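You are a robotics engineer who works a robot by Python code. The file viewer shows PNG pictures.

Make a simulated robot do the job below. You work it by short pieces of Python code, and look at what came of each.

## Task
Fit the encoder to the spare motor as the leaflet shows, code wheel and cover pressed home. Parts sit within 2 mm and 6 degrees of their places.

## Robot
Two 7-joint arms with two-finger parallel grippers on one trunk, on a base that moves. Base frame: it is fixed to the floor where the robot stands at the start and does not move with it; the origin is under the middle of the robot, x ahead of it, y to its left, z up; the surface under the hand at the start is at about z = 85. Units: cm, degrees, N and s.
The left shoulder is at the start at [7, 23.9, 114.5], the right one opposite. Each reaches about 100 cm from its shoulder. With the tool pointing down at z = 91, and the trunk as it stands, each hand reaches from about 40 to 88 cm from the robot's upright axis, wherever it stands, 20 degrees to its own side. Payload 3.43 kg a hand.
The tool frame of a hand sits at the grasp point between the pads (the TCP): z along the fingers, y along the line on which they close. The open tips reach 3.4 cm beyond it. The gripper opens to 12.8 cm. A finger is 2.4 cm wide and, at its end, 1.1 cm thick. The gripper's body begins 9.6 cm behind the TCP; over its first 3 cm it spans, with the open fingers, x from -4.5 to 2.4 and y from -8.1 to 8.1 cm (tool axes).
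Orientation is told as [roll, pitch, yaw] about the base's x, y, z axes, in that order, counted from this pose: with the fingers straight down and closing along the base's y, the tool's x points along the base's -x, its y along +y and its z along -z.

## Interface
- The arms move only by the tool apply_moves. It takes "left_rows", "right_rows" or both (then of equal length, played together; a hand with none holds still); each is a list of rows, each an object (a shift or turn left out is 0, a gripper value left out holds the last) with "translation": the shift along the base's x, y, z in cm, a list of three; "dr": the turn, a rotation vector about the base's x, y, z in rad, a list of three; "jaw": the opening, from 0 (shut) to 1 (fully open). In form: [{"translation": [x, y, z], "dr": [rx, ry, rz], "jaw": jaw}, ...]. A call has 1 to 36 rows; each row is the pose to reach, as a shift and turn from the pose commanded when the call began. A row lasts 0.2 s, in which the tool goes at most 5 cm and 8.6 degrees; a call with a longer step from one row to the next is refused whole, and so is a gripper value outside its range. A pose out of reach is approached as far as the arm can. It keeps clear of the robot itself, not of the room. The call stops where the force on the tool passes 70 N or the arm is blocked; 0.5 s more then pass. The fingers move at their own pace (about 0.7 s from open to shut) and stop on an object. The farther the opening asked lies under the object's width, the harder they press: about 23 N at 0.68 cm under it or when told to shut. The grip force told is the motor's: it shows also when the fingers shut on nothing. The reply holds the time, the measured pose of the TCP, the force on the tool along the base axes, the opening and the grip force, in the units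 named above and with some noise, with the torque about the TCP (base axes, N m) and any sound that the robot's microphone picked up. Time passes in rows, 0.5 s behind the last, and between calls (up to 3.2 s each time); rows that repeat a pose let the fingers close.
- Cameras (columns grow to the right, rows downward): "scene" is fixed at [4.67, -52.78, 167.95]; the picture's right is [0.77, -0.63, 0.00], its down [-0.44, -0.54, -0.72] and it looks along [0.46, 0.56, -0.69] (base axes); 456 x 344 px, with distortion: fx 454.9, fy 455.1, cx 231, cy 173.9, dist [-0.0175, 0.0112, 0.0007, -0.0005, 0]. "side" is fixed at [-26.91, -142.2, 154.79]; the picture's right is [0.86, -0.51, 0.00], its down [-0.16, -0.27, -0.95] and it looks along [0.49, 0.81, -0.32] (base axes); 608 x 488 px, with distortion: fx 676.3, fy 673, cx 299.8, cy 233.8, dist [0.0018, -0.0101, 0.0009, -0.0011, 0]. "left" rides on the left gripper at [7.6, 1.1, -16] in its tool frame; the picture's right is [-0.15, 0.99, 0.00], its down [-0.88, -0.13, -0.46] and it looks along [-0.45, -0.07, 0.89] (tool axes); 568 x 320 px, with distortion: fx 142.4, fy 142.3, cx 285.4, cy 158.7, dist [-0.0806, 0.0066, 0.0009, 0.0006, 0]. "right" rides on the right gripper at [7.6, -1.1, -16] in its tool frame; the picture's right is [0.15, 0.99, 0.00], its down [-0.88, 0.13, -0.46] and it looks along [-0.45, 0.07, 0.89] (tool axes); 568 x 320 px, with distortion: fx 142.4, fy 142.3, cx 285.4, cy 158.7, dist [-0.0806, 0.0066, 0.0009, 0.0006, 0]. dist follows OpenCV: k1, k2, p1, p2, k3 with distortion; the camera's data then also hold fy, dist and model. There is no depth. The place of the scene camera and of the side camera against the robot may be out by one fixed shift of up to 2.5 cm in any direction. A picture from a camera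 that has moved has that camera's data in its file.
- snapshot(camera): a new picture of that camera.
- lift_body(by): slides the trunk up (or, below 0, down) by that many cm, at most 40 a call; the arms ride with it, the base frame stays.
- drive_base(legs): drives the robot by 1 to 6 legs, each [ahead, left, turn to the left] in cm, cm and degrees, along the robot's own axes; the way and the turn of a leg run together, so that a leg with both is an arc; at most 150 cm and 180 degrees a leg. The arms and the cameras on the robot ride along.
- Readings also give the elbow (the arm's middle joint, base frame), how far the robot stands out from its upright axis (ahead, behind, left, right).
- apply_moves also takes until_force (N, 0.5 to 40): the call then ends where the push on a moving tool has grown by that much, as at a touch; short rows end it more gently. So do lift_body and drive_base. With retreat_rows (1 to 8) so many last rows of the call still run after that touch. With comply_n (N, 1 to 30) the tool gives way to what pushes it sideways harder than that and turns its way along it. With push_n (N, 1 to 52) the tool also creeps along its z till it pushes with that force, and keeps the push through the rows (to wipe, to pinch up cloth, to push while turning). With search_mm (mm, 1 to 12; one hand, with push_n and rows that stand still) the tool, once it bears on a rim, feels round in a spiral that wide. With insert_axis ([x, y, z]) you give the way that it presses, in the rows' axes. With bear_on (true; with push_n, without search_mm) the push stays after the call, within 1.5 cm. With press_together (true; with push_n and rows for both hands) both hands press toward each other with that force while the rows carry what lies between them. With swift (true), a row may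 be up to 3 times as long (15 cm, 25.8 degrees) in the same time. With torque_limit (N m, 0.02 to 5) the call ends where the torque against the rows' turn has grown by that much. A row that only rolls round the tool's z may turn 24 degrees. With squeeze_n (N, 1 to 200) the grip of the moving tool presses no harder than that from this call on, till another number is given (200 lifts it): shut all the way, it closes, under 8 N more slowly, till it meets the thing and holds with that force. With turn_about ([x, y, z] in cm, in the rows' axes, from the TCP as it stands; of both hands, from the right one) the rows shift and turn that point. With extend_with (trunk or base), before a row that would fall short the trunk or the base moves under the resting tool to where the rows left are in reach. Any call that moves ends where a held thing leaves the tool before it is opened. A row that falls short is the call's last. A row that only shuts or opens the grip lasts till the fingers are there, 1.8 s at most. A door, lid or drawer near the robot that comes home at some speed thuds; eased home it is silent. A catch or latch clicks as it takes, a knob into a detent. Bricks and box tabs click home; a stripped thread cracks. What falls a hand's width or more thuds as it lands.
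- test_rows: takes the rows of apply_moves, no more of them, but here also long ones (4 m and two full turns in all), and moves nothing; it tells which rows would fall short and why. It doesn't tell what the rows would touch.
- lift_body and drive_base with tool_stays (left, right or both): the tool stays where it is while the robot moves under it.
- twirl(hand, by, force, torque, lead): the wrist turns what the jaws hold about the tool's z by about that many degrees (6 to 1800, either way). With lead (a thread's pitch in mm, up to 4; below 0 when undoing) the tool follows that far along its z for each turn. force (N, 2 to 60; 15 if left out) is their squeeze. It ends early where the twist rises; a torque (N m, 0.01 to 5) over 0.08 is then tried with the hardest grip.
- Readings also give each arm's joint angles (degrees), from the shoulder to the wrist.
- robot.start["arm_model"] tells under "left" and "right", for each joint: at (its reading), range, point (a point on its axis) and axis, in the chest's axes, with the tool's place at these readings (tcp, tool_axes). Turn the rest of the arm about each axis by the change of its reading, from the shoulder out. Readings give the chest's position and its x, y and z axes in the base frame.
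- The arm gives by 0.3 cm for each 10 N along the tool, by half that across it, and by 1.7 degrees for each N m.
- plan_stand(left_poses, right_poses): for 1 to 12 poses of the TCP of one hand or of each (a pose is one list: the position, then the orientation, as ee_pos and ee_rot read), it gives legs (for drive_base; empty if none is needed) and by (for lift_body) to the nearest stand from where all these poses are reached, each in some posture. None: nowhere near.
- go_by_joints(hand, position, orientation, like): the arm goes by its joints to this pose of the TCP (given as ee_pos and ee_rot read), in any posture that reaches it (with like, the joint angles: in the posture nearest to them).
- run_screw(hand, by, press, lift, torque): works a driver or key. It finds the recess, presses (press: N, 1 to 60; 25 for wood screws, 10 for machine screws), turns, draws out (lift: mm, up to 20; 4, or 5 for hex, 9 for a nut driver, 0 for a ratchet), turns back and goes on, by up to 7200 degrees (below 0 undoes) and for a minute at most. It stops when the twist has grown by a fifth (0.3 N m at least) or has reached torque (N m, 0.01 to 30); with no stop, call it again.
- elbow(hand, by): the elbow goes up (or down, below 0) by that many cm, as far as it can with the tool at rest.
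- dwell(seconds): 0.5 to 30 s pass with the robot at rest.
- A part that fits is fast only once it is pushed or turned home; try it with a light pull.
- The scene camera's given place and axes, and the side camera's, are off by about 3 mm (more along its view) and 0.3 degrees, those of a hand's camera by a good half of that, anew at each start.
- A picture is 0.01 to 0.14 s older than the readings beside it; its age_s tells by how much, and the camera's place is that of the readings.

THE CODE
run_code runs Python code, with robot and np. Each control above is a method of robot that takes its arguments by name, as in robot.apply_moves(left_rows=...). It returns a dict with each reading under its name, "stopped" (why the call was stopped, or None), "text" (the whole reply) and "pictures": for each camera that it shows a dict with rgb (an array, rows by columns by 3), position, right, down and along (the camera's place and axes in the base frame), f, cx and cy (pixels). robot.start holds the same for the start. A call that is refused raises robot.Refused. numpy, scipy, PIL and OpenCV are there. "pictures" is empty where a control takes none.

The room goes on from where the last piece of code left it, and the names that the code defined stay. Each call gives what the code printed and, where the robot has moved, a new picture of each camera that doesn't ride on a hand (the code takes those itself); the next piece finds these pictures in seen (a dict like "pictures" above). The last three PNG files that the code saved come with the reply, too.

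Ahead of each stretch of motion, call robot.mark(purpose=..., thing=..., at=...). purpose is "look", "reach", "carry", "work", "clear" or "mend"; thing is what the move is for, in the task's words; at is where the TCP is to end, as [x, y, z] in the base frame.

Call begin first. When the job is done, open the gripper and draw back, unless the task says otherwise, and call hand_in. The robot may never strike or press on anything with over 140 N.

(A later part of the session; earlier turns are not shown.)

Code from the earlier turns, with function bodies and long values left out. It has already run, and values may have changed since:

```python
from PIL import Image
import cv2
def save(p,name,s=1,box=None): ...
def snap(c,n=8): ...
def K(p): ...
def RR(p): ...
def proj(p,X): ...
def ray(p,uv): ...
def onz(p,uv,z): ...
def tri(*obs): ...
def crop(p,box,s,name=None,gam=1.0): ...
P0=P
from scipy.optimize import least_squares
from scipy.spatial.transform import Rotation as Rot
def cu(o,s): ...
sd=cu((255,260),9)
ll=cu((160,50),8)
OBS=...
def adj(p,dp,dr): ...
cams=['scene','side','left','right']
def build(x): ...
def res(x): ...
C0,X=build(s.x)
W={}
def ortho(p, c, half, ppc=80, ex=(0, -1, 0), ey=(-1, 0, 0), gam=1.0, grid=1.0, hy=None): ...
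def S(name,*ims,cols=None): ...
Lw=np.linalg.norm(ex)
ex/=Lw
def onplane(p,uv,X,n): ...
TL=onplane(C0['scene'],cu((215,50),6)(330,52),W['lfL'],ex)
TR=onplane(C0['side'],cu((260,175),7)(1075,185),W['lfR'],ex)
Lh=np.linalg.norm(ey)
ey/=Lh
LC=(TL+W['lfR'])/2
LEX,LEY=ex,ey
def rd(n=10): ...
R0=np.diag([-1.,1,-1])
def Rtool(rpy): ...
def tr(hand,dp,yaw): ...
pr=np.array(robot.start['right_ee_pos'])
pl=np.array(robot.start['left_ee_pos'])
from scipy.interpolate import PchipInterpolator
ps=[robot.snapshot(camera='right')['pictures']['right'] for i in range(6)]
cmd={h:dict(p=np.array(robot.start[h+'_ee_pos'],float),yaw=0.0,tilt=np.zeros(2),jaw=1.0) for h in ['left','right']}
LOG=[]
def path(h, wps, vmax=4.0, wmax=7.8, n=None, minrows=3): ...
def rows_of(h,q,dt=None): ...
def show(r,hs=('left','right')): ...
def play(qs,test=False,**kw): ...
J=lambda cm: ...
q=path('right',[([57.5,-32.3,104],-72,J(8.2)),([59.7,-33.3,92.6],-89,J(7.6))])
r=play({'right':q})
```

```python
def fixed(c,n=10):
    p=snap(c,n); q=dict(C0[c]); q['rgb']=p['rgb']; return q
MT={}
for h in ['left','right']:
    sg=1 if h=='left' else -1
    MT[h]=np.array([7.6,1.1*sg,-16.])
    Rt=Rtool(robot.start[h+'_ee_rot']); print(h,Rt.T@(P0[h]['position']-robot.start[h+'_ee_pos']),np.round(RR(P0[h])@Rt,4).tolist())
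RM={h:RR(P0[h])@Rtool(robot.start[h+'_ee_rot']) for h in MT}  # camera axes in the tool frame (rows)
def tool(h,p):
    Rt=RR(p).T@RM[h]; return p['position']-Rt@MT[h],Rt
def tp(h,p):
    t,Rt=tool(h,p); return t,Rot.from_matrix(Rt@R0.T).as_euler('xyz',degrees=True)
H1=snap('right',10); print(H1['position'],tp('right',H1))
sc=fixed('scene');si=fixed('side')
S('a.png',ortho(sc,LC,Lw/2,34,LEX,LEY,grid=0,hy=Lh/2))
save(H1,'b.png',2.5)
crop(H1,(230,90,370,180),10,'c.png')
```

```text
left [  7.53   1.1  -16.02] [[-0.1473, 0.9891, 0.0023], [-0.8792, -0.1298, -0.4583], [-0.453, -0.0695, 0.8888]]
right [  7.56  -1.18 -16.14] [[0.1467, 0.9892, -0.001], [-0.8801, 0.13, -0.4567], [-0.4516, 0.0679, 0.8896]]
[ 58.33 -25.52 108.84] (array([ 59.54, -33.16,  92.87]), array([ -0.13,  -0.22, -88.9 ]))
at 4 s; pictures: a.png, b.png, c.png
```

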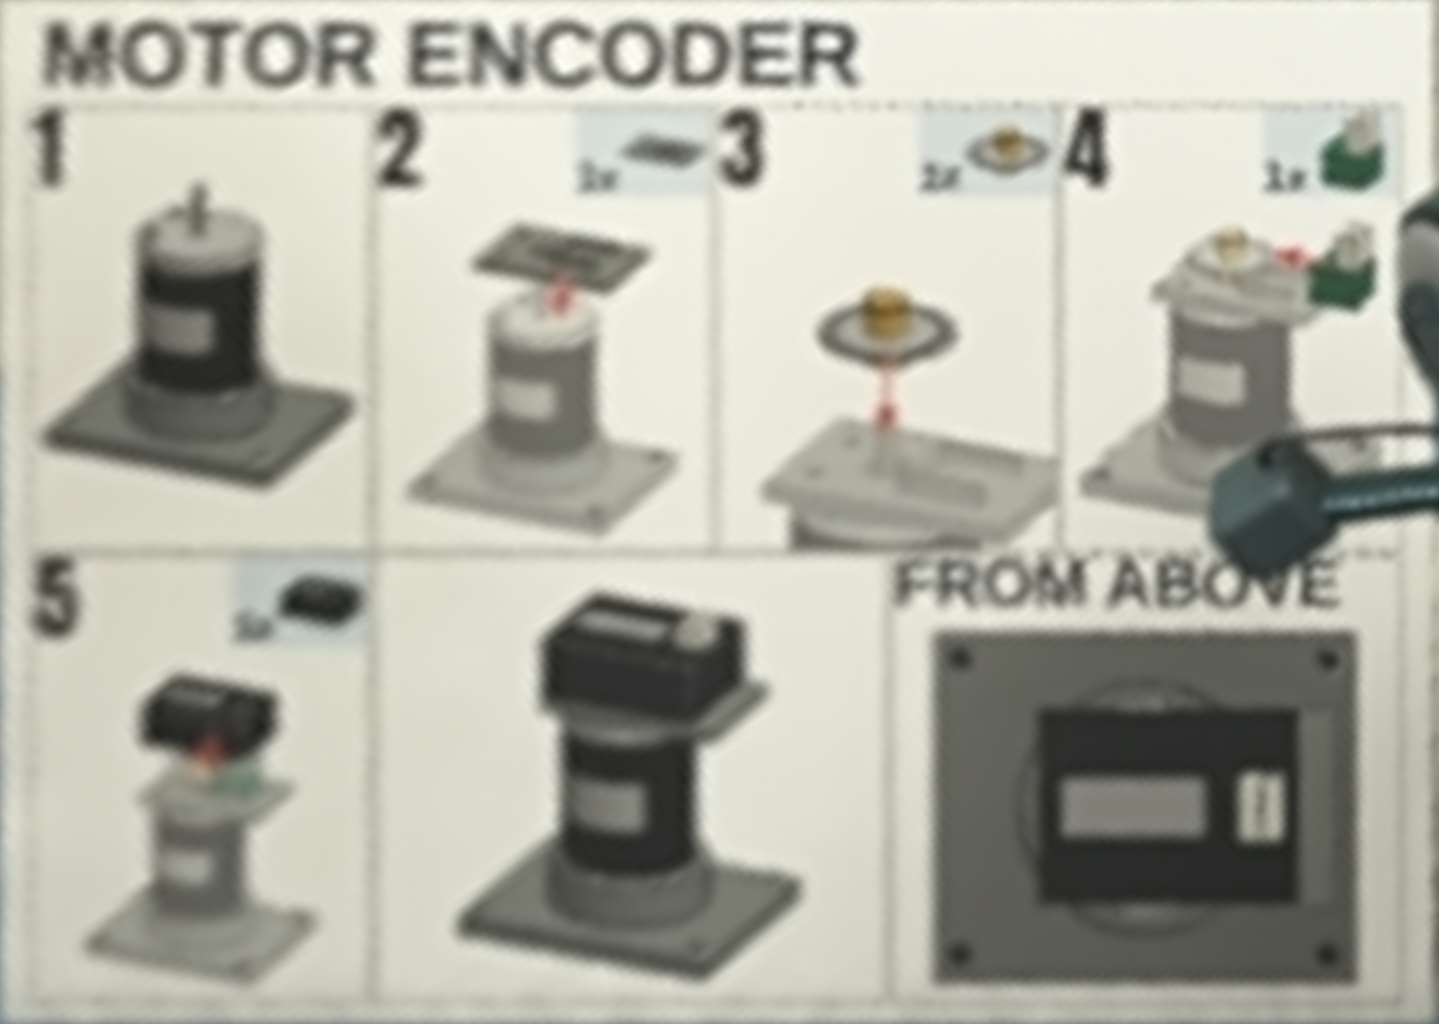

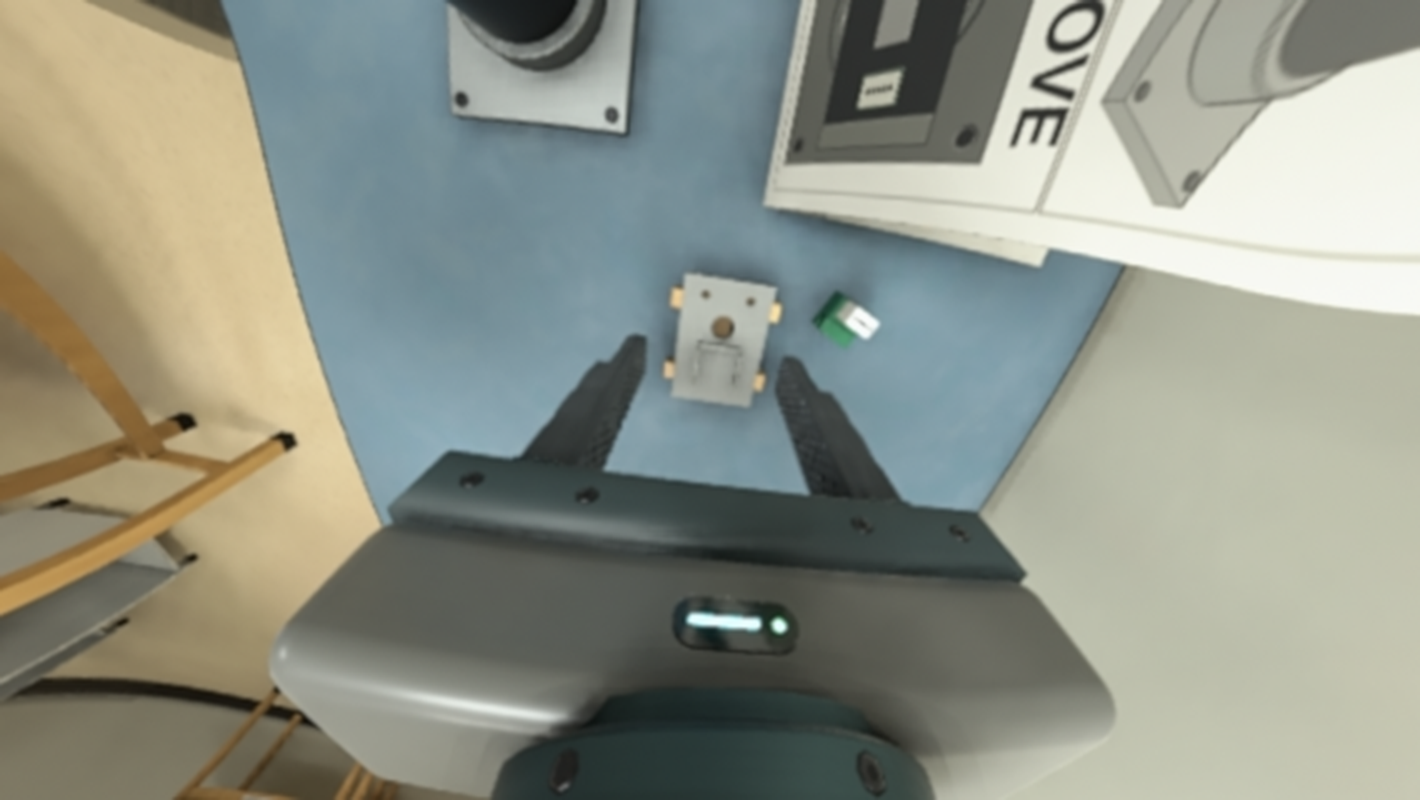

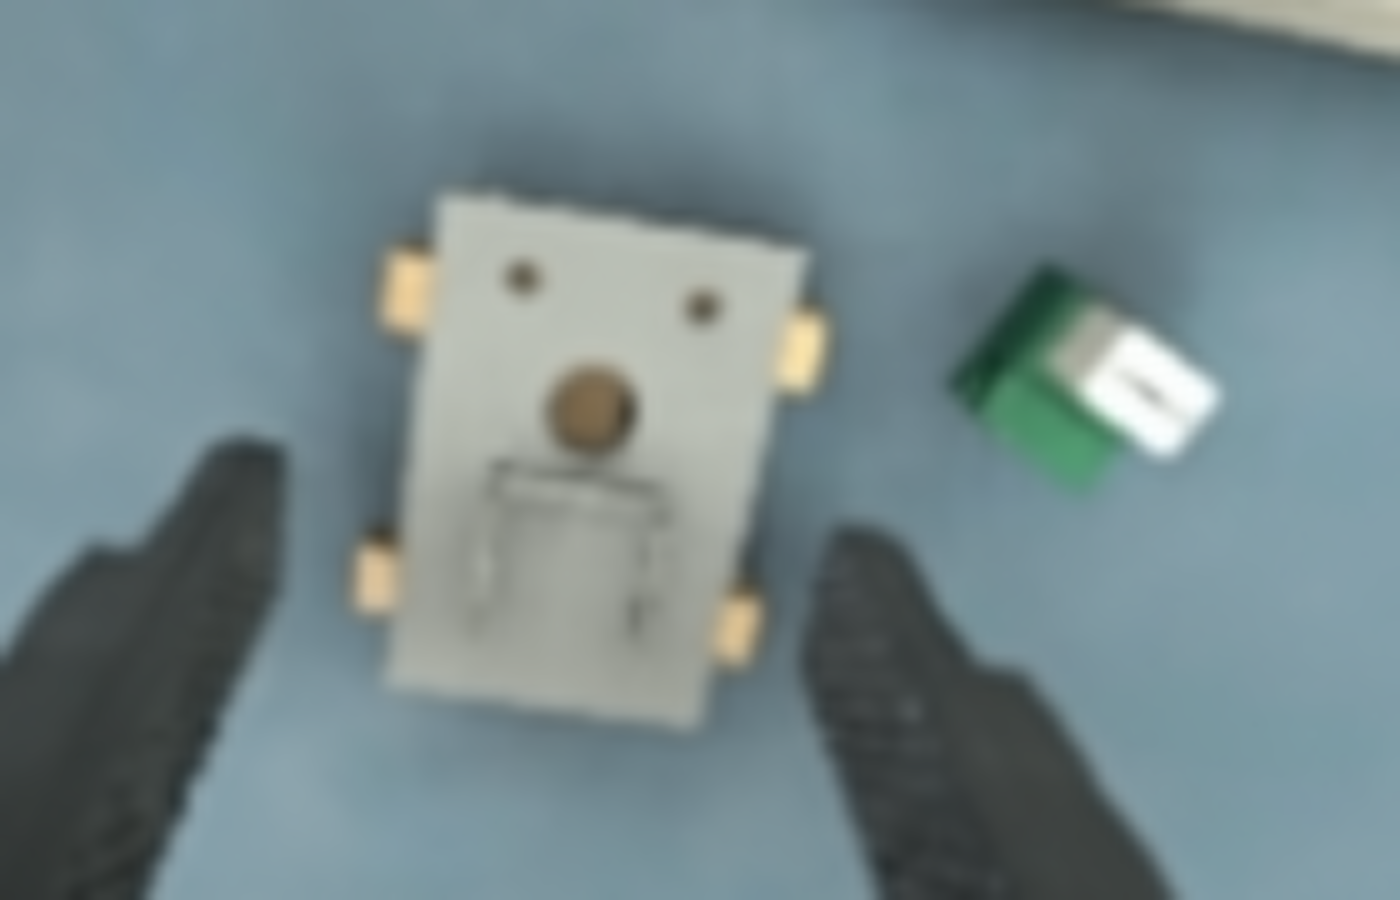

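```python
V={'scene':('scene',P0['scene']),'side':('side',P0['side']),'left':('left',P0['left']),'right':('right',P0['right']),'H1':('right',H1)}
def blob(p,uv,r=2.6,sign=-1):
    # sub-pixel centre of a small dark (or bright) spot on a sloping ground
    g=p['rgb'].mean(2); u,v=uv; R=int(np.ceil(r))+1
    yy,xx=np.mgrid[int(round(v))-R:int(round(v))+R+1,int(round(u))-R:int(round(u))+R+1]
    m=((xx-u)**2+(yy-v)**2<=r*r)&(yy>=0)&(xx>=0); xx=xx[m];yy=yy[m];z=g[yy,xx]
    def f(a): return a[0]+sign*a[1]*np.exp(-((xx-a[2])**2+(yy-a[3])**2)/(2*a[4]**2))-z
    s=least_squares(f,[np.median(z),60,u,v,1.2]); return (s.x[2],s.x[3])
h1=cu((230,90),10); f1=cu((0,0),2.5)
for n,uv in dict(h1=h1(522,277),h2=h1(702,307),B=f1(461,99),C=f1(611,115)).items():
    b=blob(H1,uv,3.2); print(n,np.array(uv),np.array(b)); OBS[n].append(('H1',b))
for n,uv in dict(hole=h1(591,411),c_nl=h1(438,192),c_fl=h1(810,250),c_fr=h1(698,730),conn=h1(1148,388),lfR=f1(765,206)).items(): OBS[n].append(('H1',uv))
OBS['c_nr']=[('side',sd(1120,692)),('H1',h1(385,683))]
def camadj(kind,p,x):
    i=cams.index(kind); dp=x[3+6*i:6+6*i]; dr=x[6+6*i:9+6*i]
    if i<2: return adj(p,dp+x[:3],dr)
    Rc=RR(p).T
    return adj(p,Rc@dp,Rc@dr)
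TIP=[]  # (view, point in tool frame, uv)
def BA(verbose=True,sig=0.3):
    global XC,W,C0
    names=list(OBS)
    X0=np.array([tri(*[(V[c][1],uv) for c,uv in OBS[n]])[0] for n in names])
    def res(x):
        C={k:camadj(kd,p,x) for k,(kd,p) in V.items()}; X=x[27:].reshape(-1,3); r=[x[:3]/1.5]
        for i in range(4): r+= [x[3+6*i:6+6*i]/(0.3 if i<2 else 0.12), x[6+6*i:9+6*i]/np.radians(0.3 if i<2 else 0.2)]
        for n,Xn in zip(names,X):
            for c,uv in OBS[n]: r.append((proj(C[c],Xn)-uv)/sig)
        for c,Xt,uv in TIP:
            t,Rt=tool(V[c][0],V[c][1]); r.append((proj(C[c],t+Rt@Xt)-uv)/0.5)
        return np.concatenate(r)
    s=least_squares(res,np.r_[np.zeros(27),X0.ravel()],loss='soft_l1'); XC=s.x[:27]
    C={k:camadj(kd,p,XC) for k,(kd,p) in V.items()}
    for c in cams: C0[c]=C[c]
    print('shift',XC[:3]); 
    for i,c in enumerate(cams): print(c,XC[3+6*i:6+6*i],np.degrees(XC[6+6*i:9+6*i]))
    for n,Xn in zip(names,s.x[27:].reshape(-1,3)):
        W[n]=Xn
        if verbose: print(n,Xn,' '.join(c+str(np.round(proj(C[c],Xn)-uv,1)) for c,uv in OBS[n]))
BA()
def cal(h,p): return camadj(h,p,XC)
def overlay(p,box,s,polys,gam=1.0):
    a=np.ascontiguousarray(crop(p,box,s,gam=gam))
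    for X,col in polys:
        uv=(proj(p,np.array(X,float))-np.array(box[:2])+.5)*s-.5
        cv2.polylines(a,[np.round(uv*16).astype(np.int32)],False,col,1,cv2.LINE_AA,4)
    return a
def tips(h,p,gap):
    t,Rt=tool(h,p); out=[]
    for sg in (1,-1):
        y0=sg*gap/2;y1=sg*(gap/2+1.1)
        L=[[1.2,y0,0],[1.2,y0,3.4],[1.2,y1,3.4],[-1.2,y1,3.4],[-1.2,y0,3.4],[1.2,y0,3.4],[-1.2,y0,3.4],[-1.2,y0,0]]
        out.append((t+np.array(L)@Rt.T,(255,0,0)))
    return out
S('a.png',overlay(cal('right',H1),(230,90,370,180),10,tips('right',H1,7.65),gam=.7))
sc=fixed('scene');si=fixed('side')
S('b.png',overlay(sc,(345,250,415,325),9,tips('right',H1,7.65),gam=.7),overlay(si,(345,280,415,355),9,tips('right',H1,7.65),gam=.7))
```

```text
h1 [281.75 117.25] [281.82 117.32]
h2 [299.75 120.25] [299.82 120.34]
B [184.1  39.3] [183.99  39.34]
C [244.1  45.7] [244.29  45.53]
shift [ 1.2   0.42 -0.38]
scene [-0.04  0.04  0.07] [-0.09  0.06  0.04]
side [ 0.08 -0.02 -0.08] [-0.07 -0.22 -0.01]
left [ 0.04  0.12 -0.01] [-0.26  0.17  0.02]
right [0.05 0.08 0.12] [ 0.05  0.18 -0.09]
A [ 43.49 -11.04  85.93] scene[-0. -0.] side[ 0.1 -0.1] right[-0.1 -0.1] left[ 0.1 -0.1]
B [ 43.66 -21.49  85.95] scene[0.  0.1] side[ 0. -0.] right[ 0.1 -0.1] left[-0.   0.2] H1[-0. -0.]
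C [ 52.09 -21.36  85.95] scene[ 0.2 -0. ] side[-0.  0.] right[ 0.1 -0.1] left[0.  0.1] H1[-0. -0.]
pin1 [ 46.35 -14.28  95.52] scene[-0.  -0.1] side[-0.1  0.1] right[-0.1  0. ] left[-0.1  0. ]
pin2 [ 49.14 -14.24  95.62] scene[ 0.1 -0.4] side[-0.2  0.1] right[-0.2 -0.3] left[0.  0.1]
shb [ 47.77 -16.19  95.34] scene[-0.  -0.1] side[0.2 0. ] left[-0.  -0.2]
sht [ 47.78 -16.14  97.77] scene[-0.2  0.1] side[ 0. -0.] left[-0.   0.2]
hole [ 59.98 -31.83  86.77] scene[-0.1 -0. ] side[0.3 0. ] right[0.2 0.1] left[-0.1 -0.1] H1[-0.1  0. ]
h1 [ 58.58 -29.96  86.65] scene[-0.   0.1] side[ 0. -0.] right[0.  0.3] H1[-0.1 -0. ]
h2 [ 61.39 -29.93  86.68] scene[0.1 0. ] side[ 0. -0.] H1[-0.  -0.1]
c_nl [ 57.16 -28.92  86.64] scene[0.  0.1] side[-0.3 -0.1] H1[0.1 0. ]
c_fl [ 62.8  -28.78  86.66] scene[ 0. -0.] side[ 0.6 -0. ] H1[-0.2 -0.1]
c_fr [ 62.87 -37.16  86.75] scene[0.  0.1] side[ 0.2 -0.2] H1[-0.1 -0.2]
hub [39.76  1.56 87.01] scene[0.1 0.1] side[0.  0.1] right[0.5 0.1] left[-0.  -0.1]
lfR [ 61.29 -24.49  85.1 ] scene[-0.  0.] side[-0.2 -0.1] right[0.1 0.2] left[0.3 0. ] H1[-0.   0.2]
lfL [60.37 17.71 85.18] scene[-0.3 -0. ] side[ 0.  -0.1] right[-0.6 -0.5] left[0.  0.3]
label [47.13 24.57 87.65] scene[0.1 0. ] side[-0.1 -0. ] left[ 0.1 -0. ]
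conn [ 67.77 -29.55  88.72] scene[-0.1 -0.2] side[-0.3  0.3] right[ 0.1 -0.1] H1[0.1 0.3]
c_nr [ 57.35 -37.32  86.55] side[-0.3  0. ] H1[0.1 0.1]
at 4 s; pictures: a.png, b.png
```

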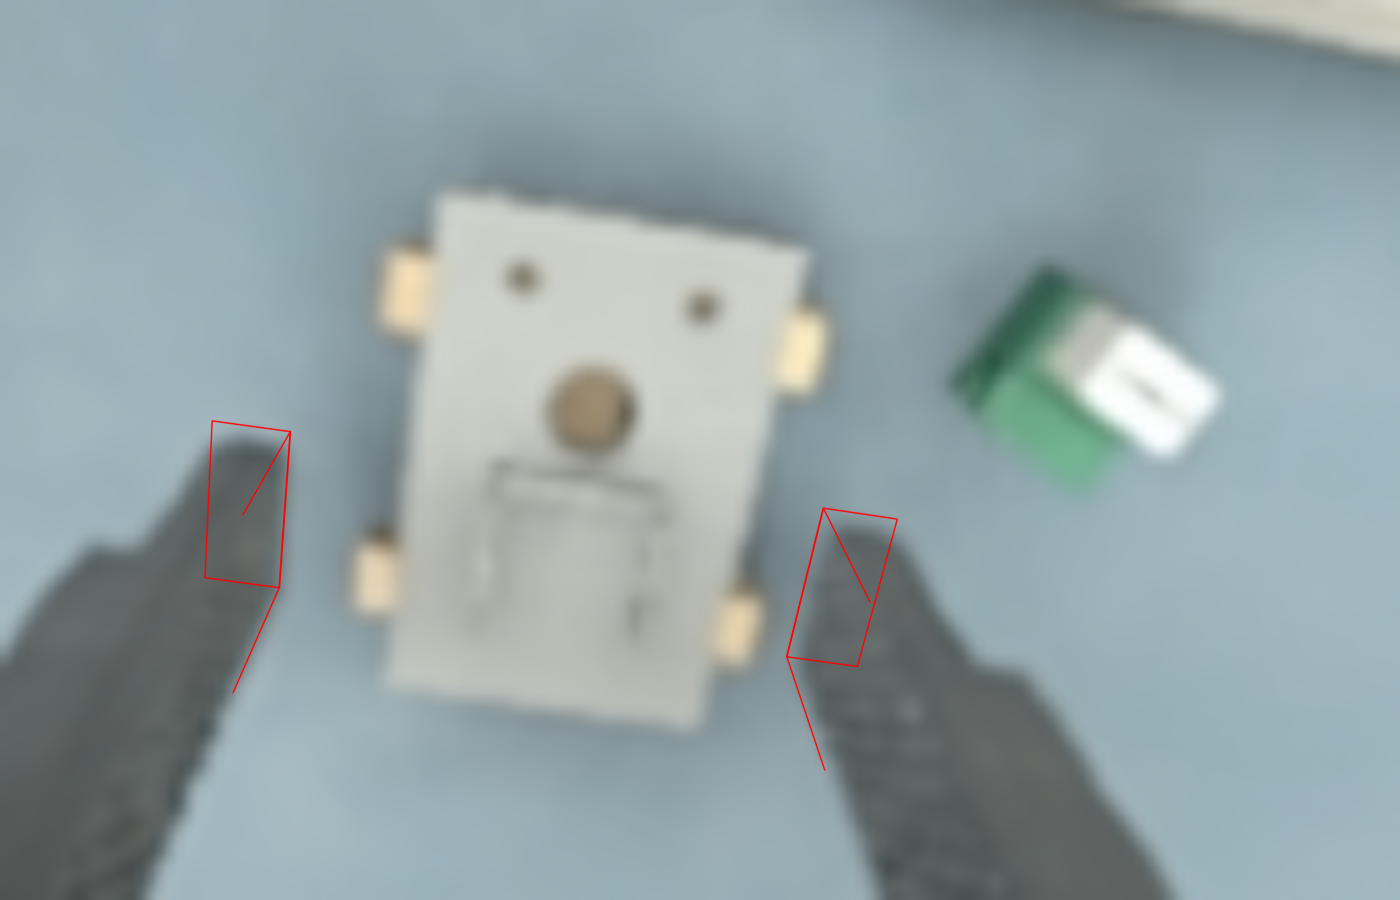

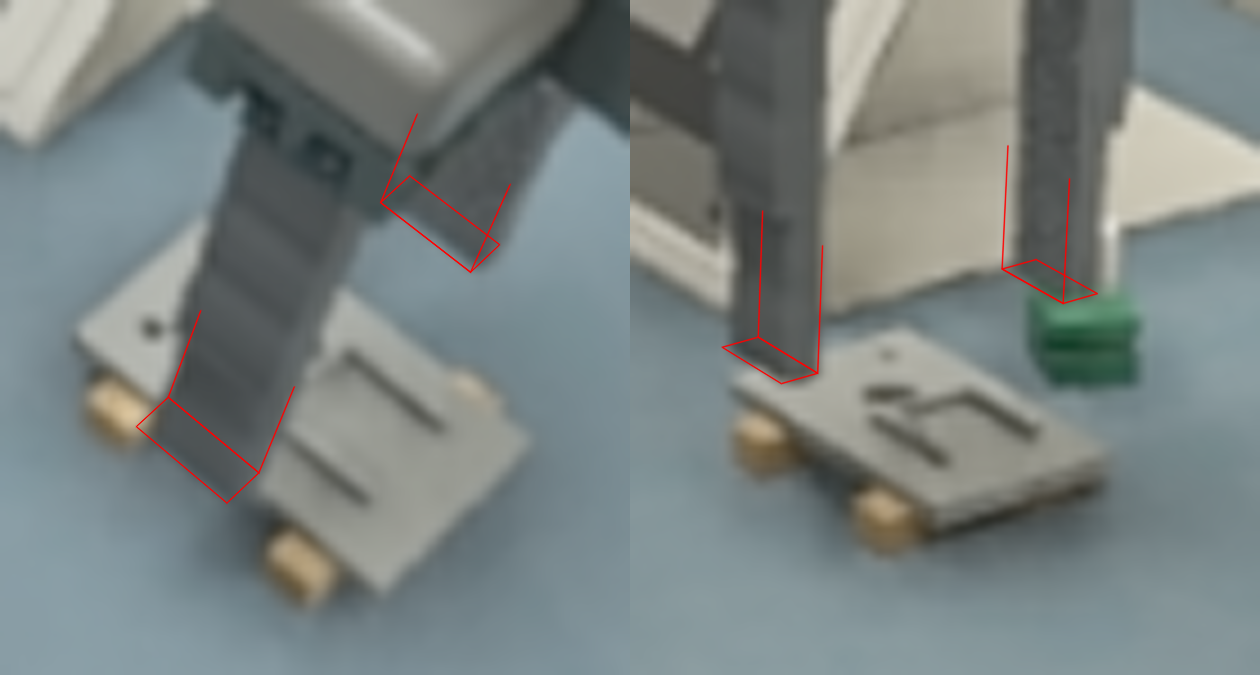

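```python
c=cmd['right']
q=path('right',[(c['p']+[0.28,0.08,-3.33],-89.1,J(6.8))],vmax=1.5)
r=play({'right':q})
H2=snap('right',10); print(tp('right',H2))
sc=fixed('scene');si=fixed('side')
S('a.png',overlay(H2,(230,90,370,180),10,tips('right',H2,6.8),gam=.7))
S('b.png',overlay(sc,(345,255,415,330),9,tips('right',H2,6.8),gam=.7),overlay(si,(345,280,415,355),9,tips('right',H2,6.8),gam=.7))
```

```text
stopped: None clock 6.3
right pos [59.99, -33.12, 89.46] rot [-0.2, -0.1, -88.9] cmd [ 59.98 -33.22  89.27] -89.1 F [0.4, -0.3, -0.8] T [0.03, -0.01, -0.02] gap 6.84 grip 0.0 j [102.8, 51.9, -110.4, 102.7, -84.6, 78.5, -42.2]
  > right joints allow a turn about the tool's z of: [210.0, -130.0]
(array([ 59.83, -33.19,  89.49]), array([ -0.35,  -0.02, -88.9 ]))
at 6 s; pictures: scene, side, a.png, b.png
```

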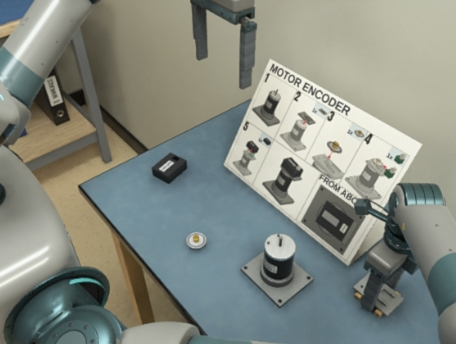

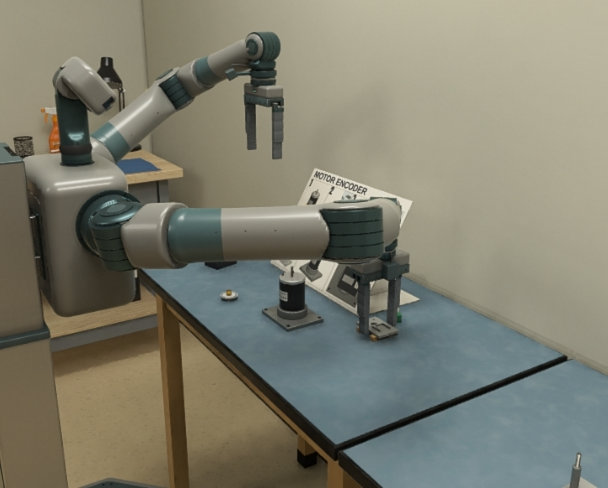

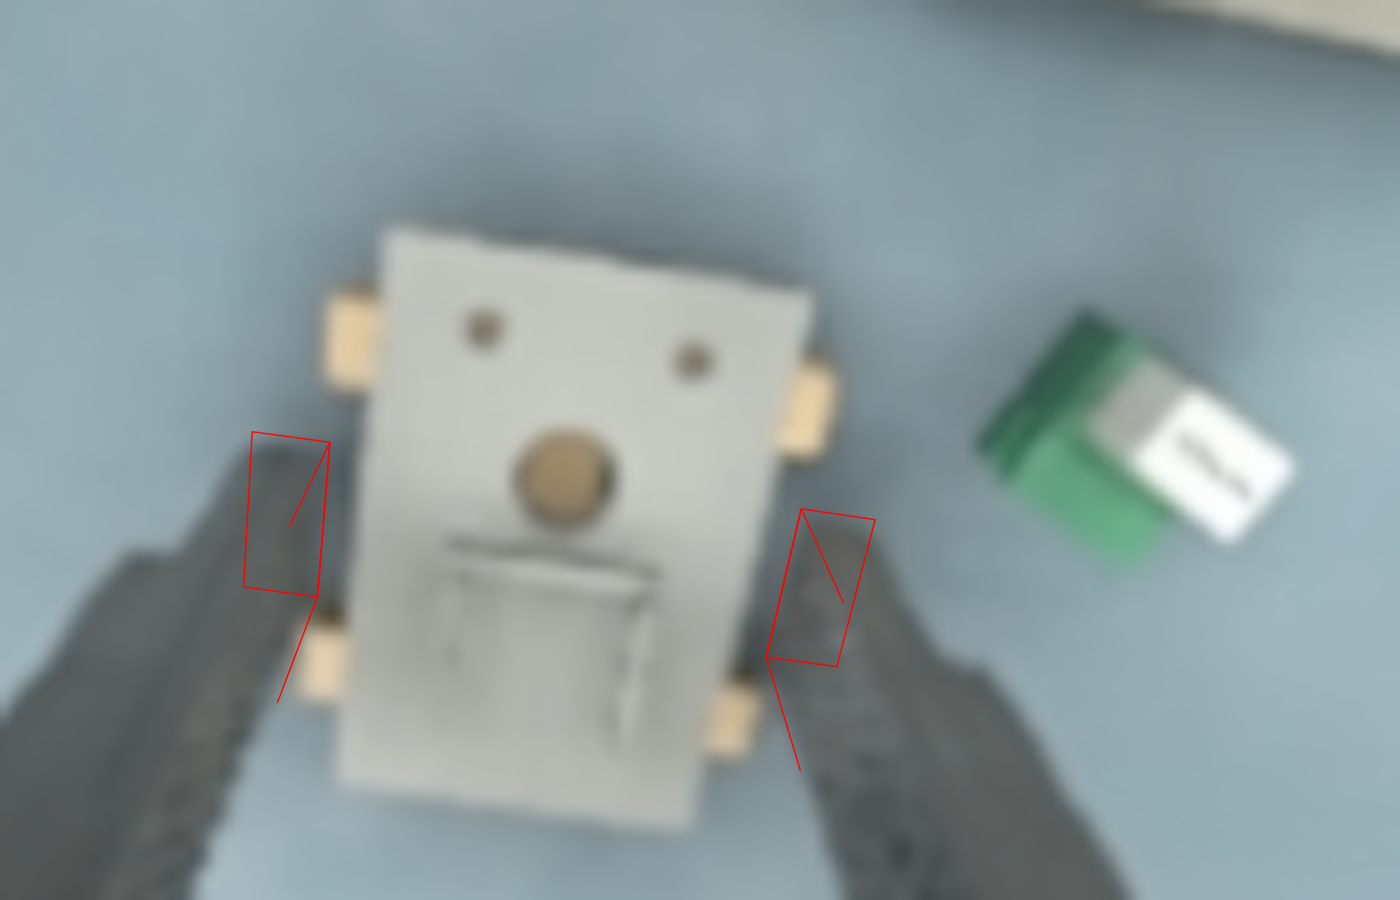

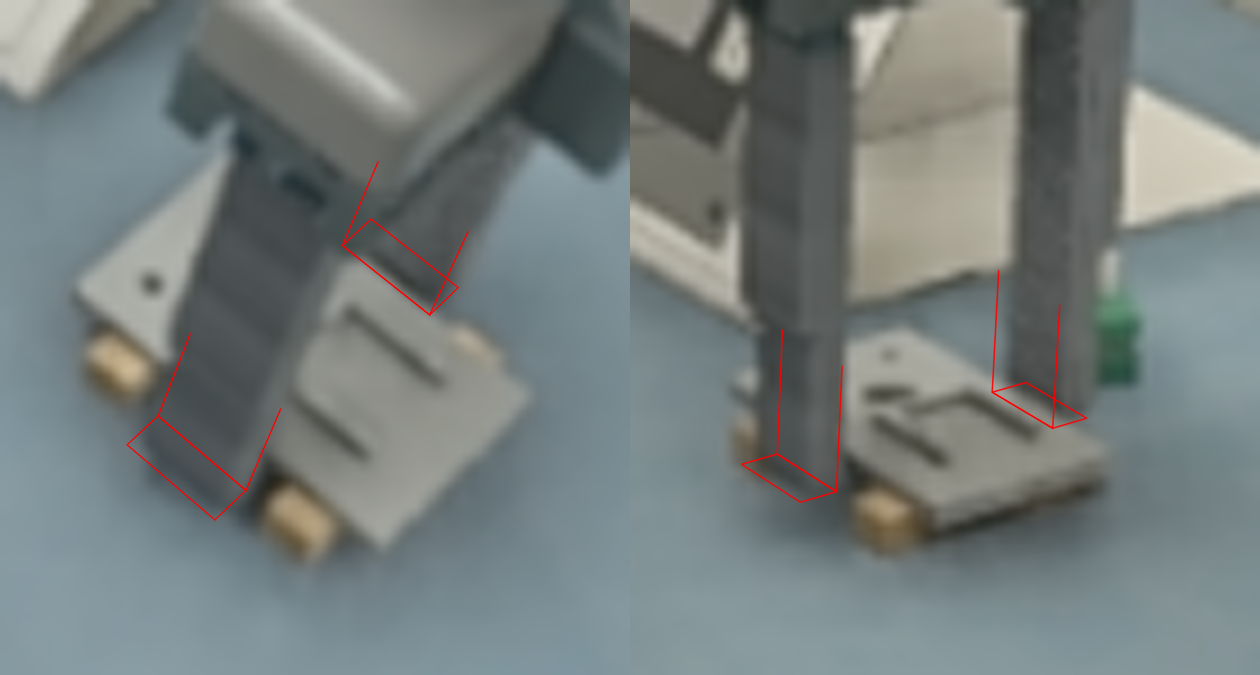

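```python
def hold(h,jaw,n=1,dp=(0,0,0),**kw):
    c=cmd[h]; q=np.array([np.r_[c['p']+np.array(dp),c['yaw'],jaw]]*n); return play({h:q},**kw)
r=hold('right',0.0,1,dp=(0,0,-0.06))
H3=snap('right',10); print(tp('right',H3))
assert 5.0<r['right_finger_gap']<5.9
c=cmd['right']; p0=c['p'].copy()
goal=p0+np.array([-12.22,15.66,12.3])
robot.mark(purpose='carry',thing='encoder base plate',at=[47.75,-17.5,98.7])
q=path('right',[(p0+[-0.3,0.3,4],-89.1,0),(p0+[-4.5,6,12.3],-89.1,0),(goal+[1.5,-2,1.6],-89.1,0),(goal,-89.1,0)],vmax=3.0)
r=play({'right':q})
H4=snap('right',10); print(tp('right',H4))
S('a.png',crop(H3,(240,95,340,185),7),crop(H4,(240,95,340,185),7))
sc=fixed('scene');si=fixed('side')
S('b.png',crop(sc,(245,200,325,280),8),crop(si,(255,235,335,315),8))
```

```text
stopped: None clock 7.2
right pos [60.0, -33.11, 89.43] rot [-0.3, 0.1, -89.1] cmd [ 59.98 -33.22  89.21] -89.1 F [0.2, 0.0, 1.1] T [-0.01, -0.02, -0.01] gap 5.5 grip 23.2 j [102.7, 51.9, -110.3, 102.6, -84.5, 78.4, -42.2]
  > right joints allow a turn about the tool's z of: [210.0, -130.0]
(array([ 60.04, -33.03,  89.43]), array([ -0.4 ,   0.19, -89.08]))
stopped: None clock 10.2
right pos [47.8, -17.54, 101.81] rot [-0.2, 0.1, -89.0] cmd [ 47.76 -17.56 101.51] -89.1 F [-0.1, 0.3, -0.4] T [-0.02, 0.0, -0.01] gap 5.5 grip 22.9 j [117.0, 41.2, -104.5, 124.2, -71.3, 82.1, -11.8]
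  > right joints allow a turn about the tool's z of: [200.0, -160.0]
(array([ 47.78, -17.49, 101.73]), array([ -0.22,   0.11, -89.1 ]))
at 10 s; pictures: scene, side, a.png, b.png
```

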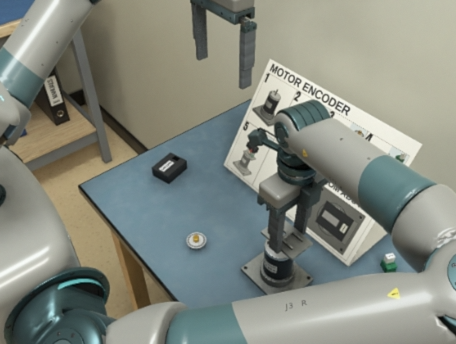

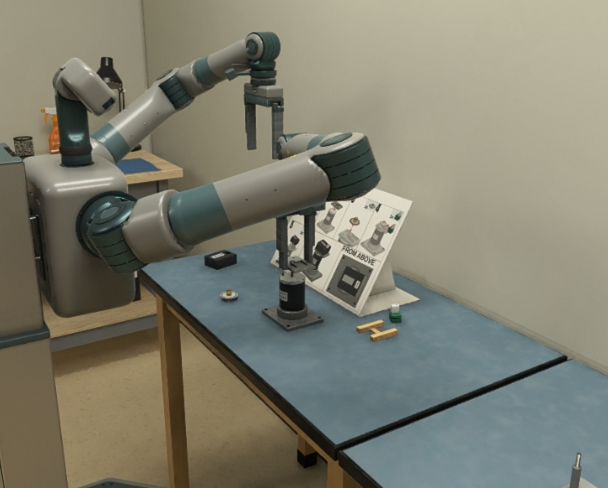

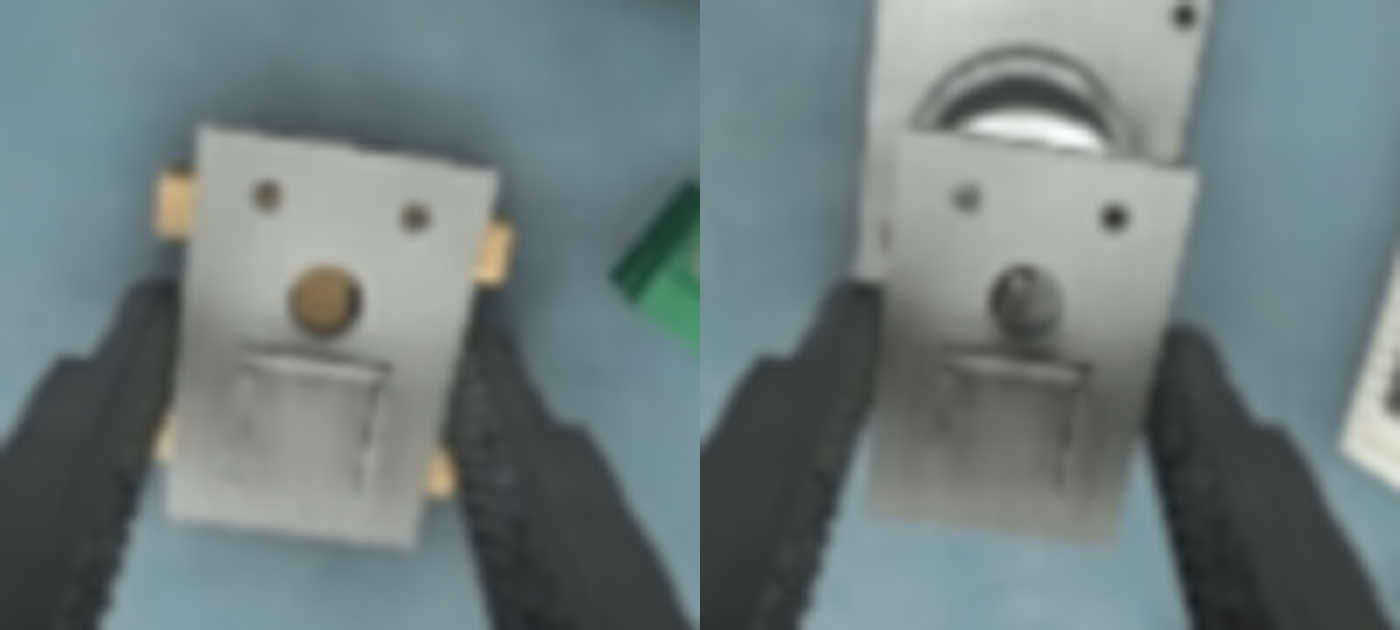

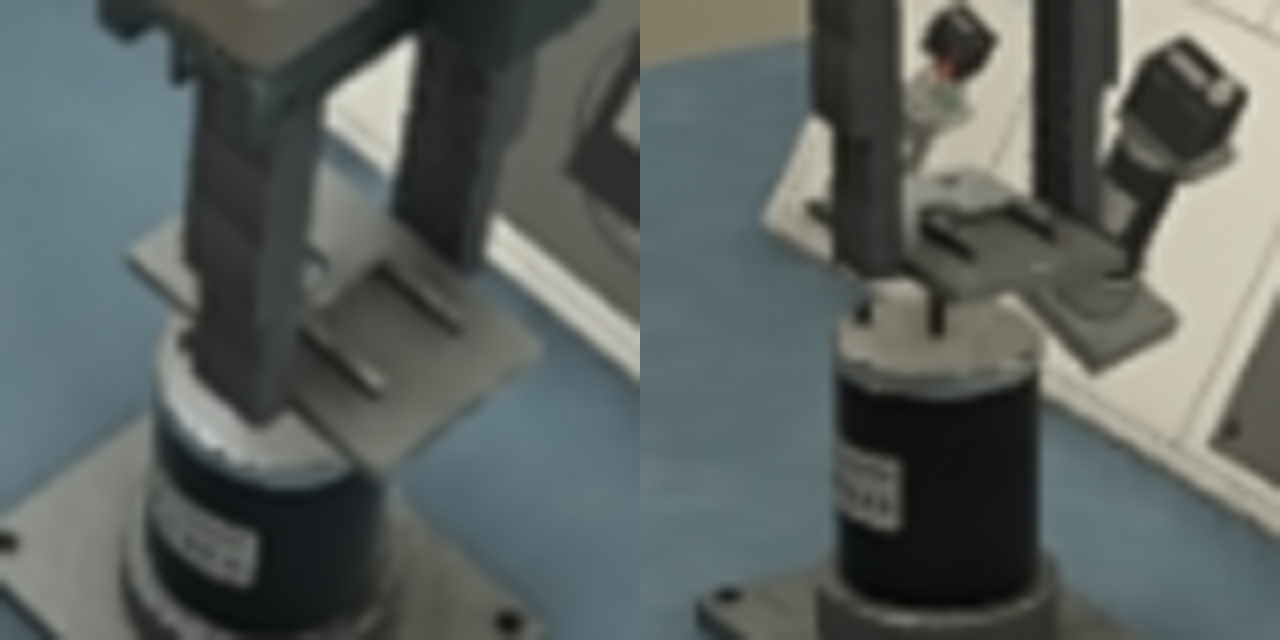

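```python
crop(H4,(230,20,370,140),10,'a.png')
Hc=cal('right',H4)
print('A',proj(H4,W['A']),proj(Hc,W['A']))
D=W['A']+W['C']-W['B']; print('D',proj(H4,D),proj(Hc,D))
print(blob(H4,proj(Hc,W['A']),3),blob(H4,proj(Hc,D),3))
h3=cu((240,95),7)
for nm,H in (('H2',H2),('H3',H3),('H4',H4)):
    if nm=='H2': g=[h1(484,330),h1(693,361)]
    else: g=[h3(267,196),h3(415,217)]
    b=[blob(H,x,3.5) for x in g]; print(nm,np.array(b))
    z=86.67 if nm!='H4' else 86.67+12.3
    print([onz(cal('right',H),x,z) for x in b])
```

```text
A [269.9   90.79] [269.25  90.22]
D [310.12  97.19] [309.59  96.75]
(np.float64(268.63900921730766), np.float64(90.37341073358519)) (np.float64(308.80056191006736), np.float64(96.78935636998123))
H2 [[277.88 122.47]
 [298.96 125.64]]
[array([ 58.44, -30.08,  86.67]), array([ 61.26, -30.02,  86.67])]
H3 [[277.58 122.47]
 [298.89 125.63]]
[array([ 58.62, -29.89,  86.67]), array([ 61.46, -29.84,  86.67])]
H4 [[277.59 123.02]
 [298.75 125.71]]
[array([ 46.38, -14.43,  98.97]), array([ 49.19, -14.32,  98.97])]
at 10 s; pictures: a.png
```

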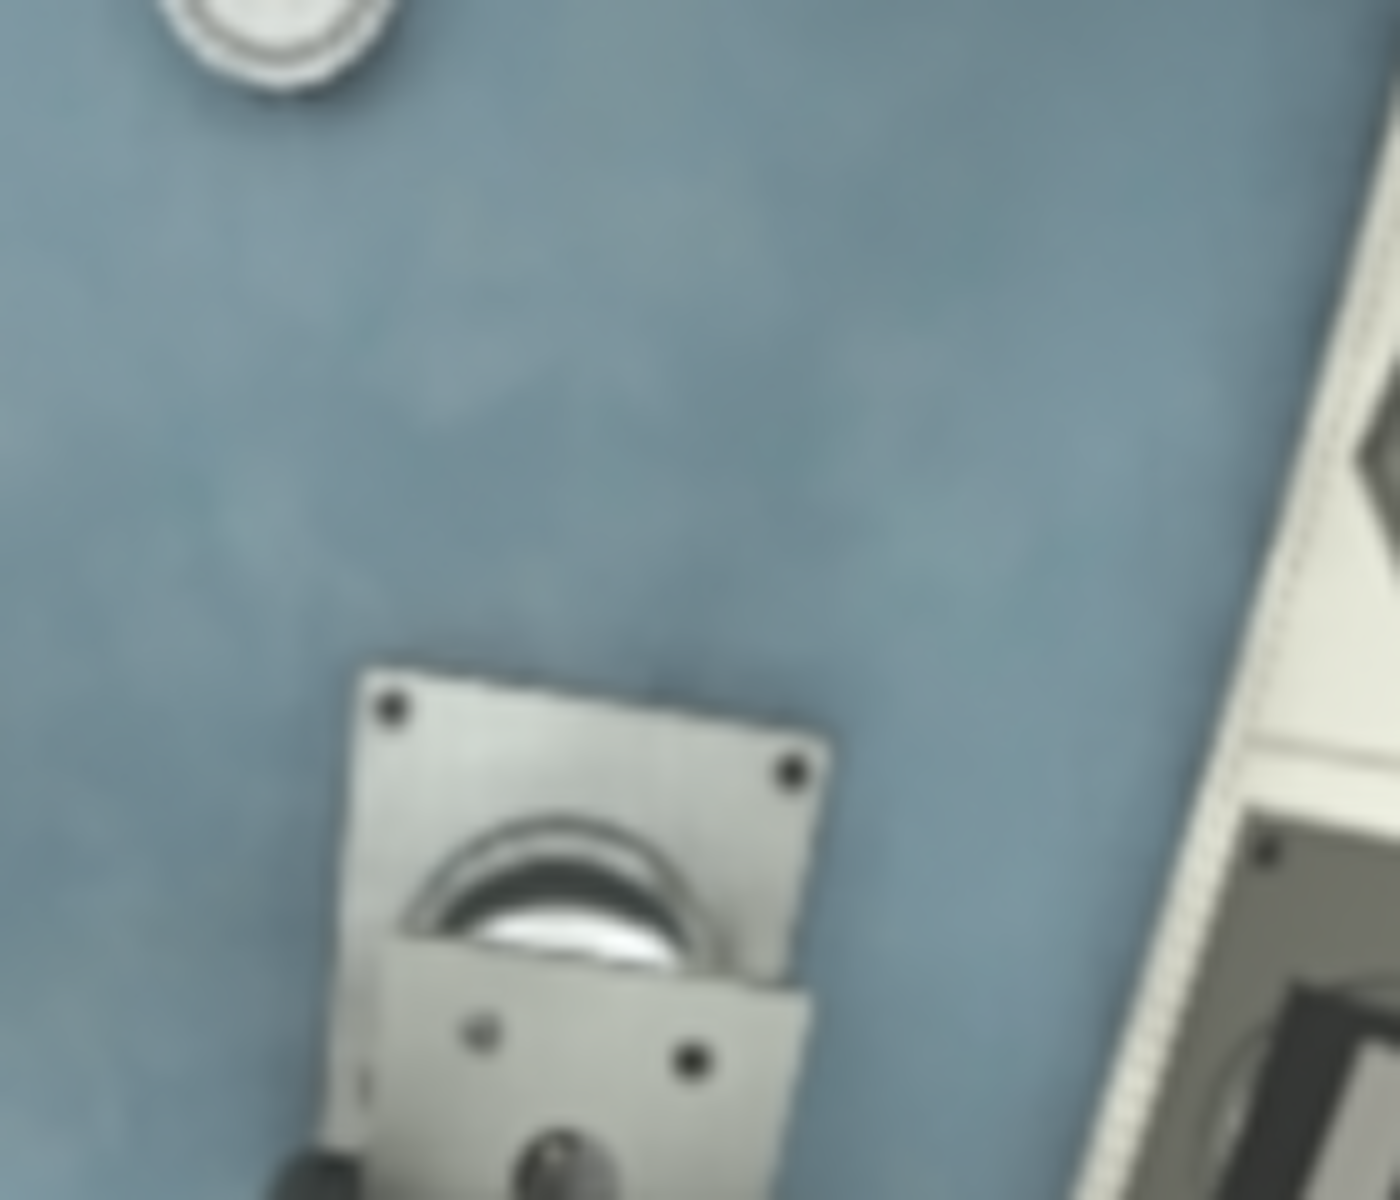

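```python
from scipy.ndimage import map_coordinates, gaussian_filter
V.update(H2=('right',H2),H3=('right',H3),H4=('right',H4))
OBS['A'].append(('H4',blob(H4,proj(Hc,W['A']),3)))
OBS['D']=[('H4',blob(H4,proj(Hc,D),3)),('left',blob(P0['left'],ll(511,486),2))]
for n in 'ABC':
    OBS[n]=[(c,blob(V[c][1],uv,2.8) if c=='scene' else uv) for c,uv in OBS[n]]
for nm,H in (('H2',H2),('H3',H3)):
    for n in 'BC': OBS[n].append((nm,blob(H,proj(cal('right',H),W[n]),3.5)))
OBS['h1'].append(('H2',(277.88,122.47)));OBS['h2'].append(('H2',(298.96,125.64)))
# screws drawn on the leaflet's top view, as landmarks
def lf(X,Y): return LC+((X+.5)/34-Lw/2)*LEX+((Y+.5)/34-Lh/2)*LEY+np.array([.25,.2,.05])
V['sc2']=('scene',dict(P0['scene'],rgb=seen['scene']['rgb'].astype(np.float32)))
for n,XY in dict(L1=(960,658),L2=(1328,660),L3=(958,955),L4=(1327,956)).items():
    X=lf(*XY); OBS[n]=[]
    for c in ['scene','side','H1','H2','H3','H4']:
        kd,p=V[c]; uv=proj(cal(kd,p),X)
        if not(6<uv[0]<p['rgb'].shape[1]-6 and 6<uv[1]<p['rgb'].shape[0]-6): continue
        if c=='scene' and n=='L2': continue
        b=blob(p,uv,2.2 if c in('scene','side') else 3.0); b=blob(p,b,2.2 if c in('scene','side') else 3.0)
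        print(n,c,uv,np.array(b)-uv)
        if np.linalg.norm(np.array(b)-uv)<2.5: OBS[n].append((c,b))
del V['sc2']
```

```text
L1 scene [321.7  188.89] [-0.16 -0.23]
L1 side [343.73 257.93] [-0.47 -0.65]
L1 H4 [401.1  115.01] [-1.34  0.34]
L2 side [369.96 271.62] [-0.57 -1.13]
L2 H1 [385.14  54.02] [-0.18 -0.07]
L2 H2 [411.25  43.63] [-1.16  1.06]
L2 H3 [407.68  44.41] [ 0.13 -0.67]
L2 H4 [375.29 169.74] [-0.94  0.33]
L3 scene [304.27 220.36] [ 0.11 -0.08]
L3 side [328.71 288.89] [ 0.   -0.48]
L3 H4 [357.44 104.24] [-1.2   0.48]
L4 scene [340.78 249.6 ] [ 0.09 -0.31]
L4 side [354.23 304.15] [-0.17 -0.98]
L4 H1 [319.41  57.47] [-0.53  0.41]
L4 H2 [323.59  51.16] [12.85 -2.35]
L4 H3 [321.1   52.29] [-0.44  0.02]
L4 H4 [341.6  151.04] [-0.69  0.21]
at 10 s; pictures: none, as the robot has not moved
```

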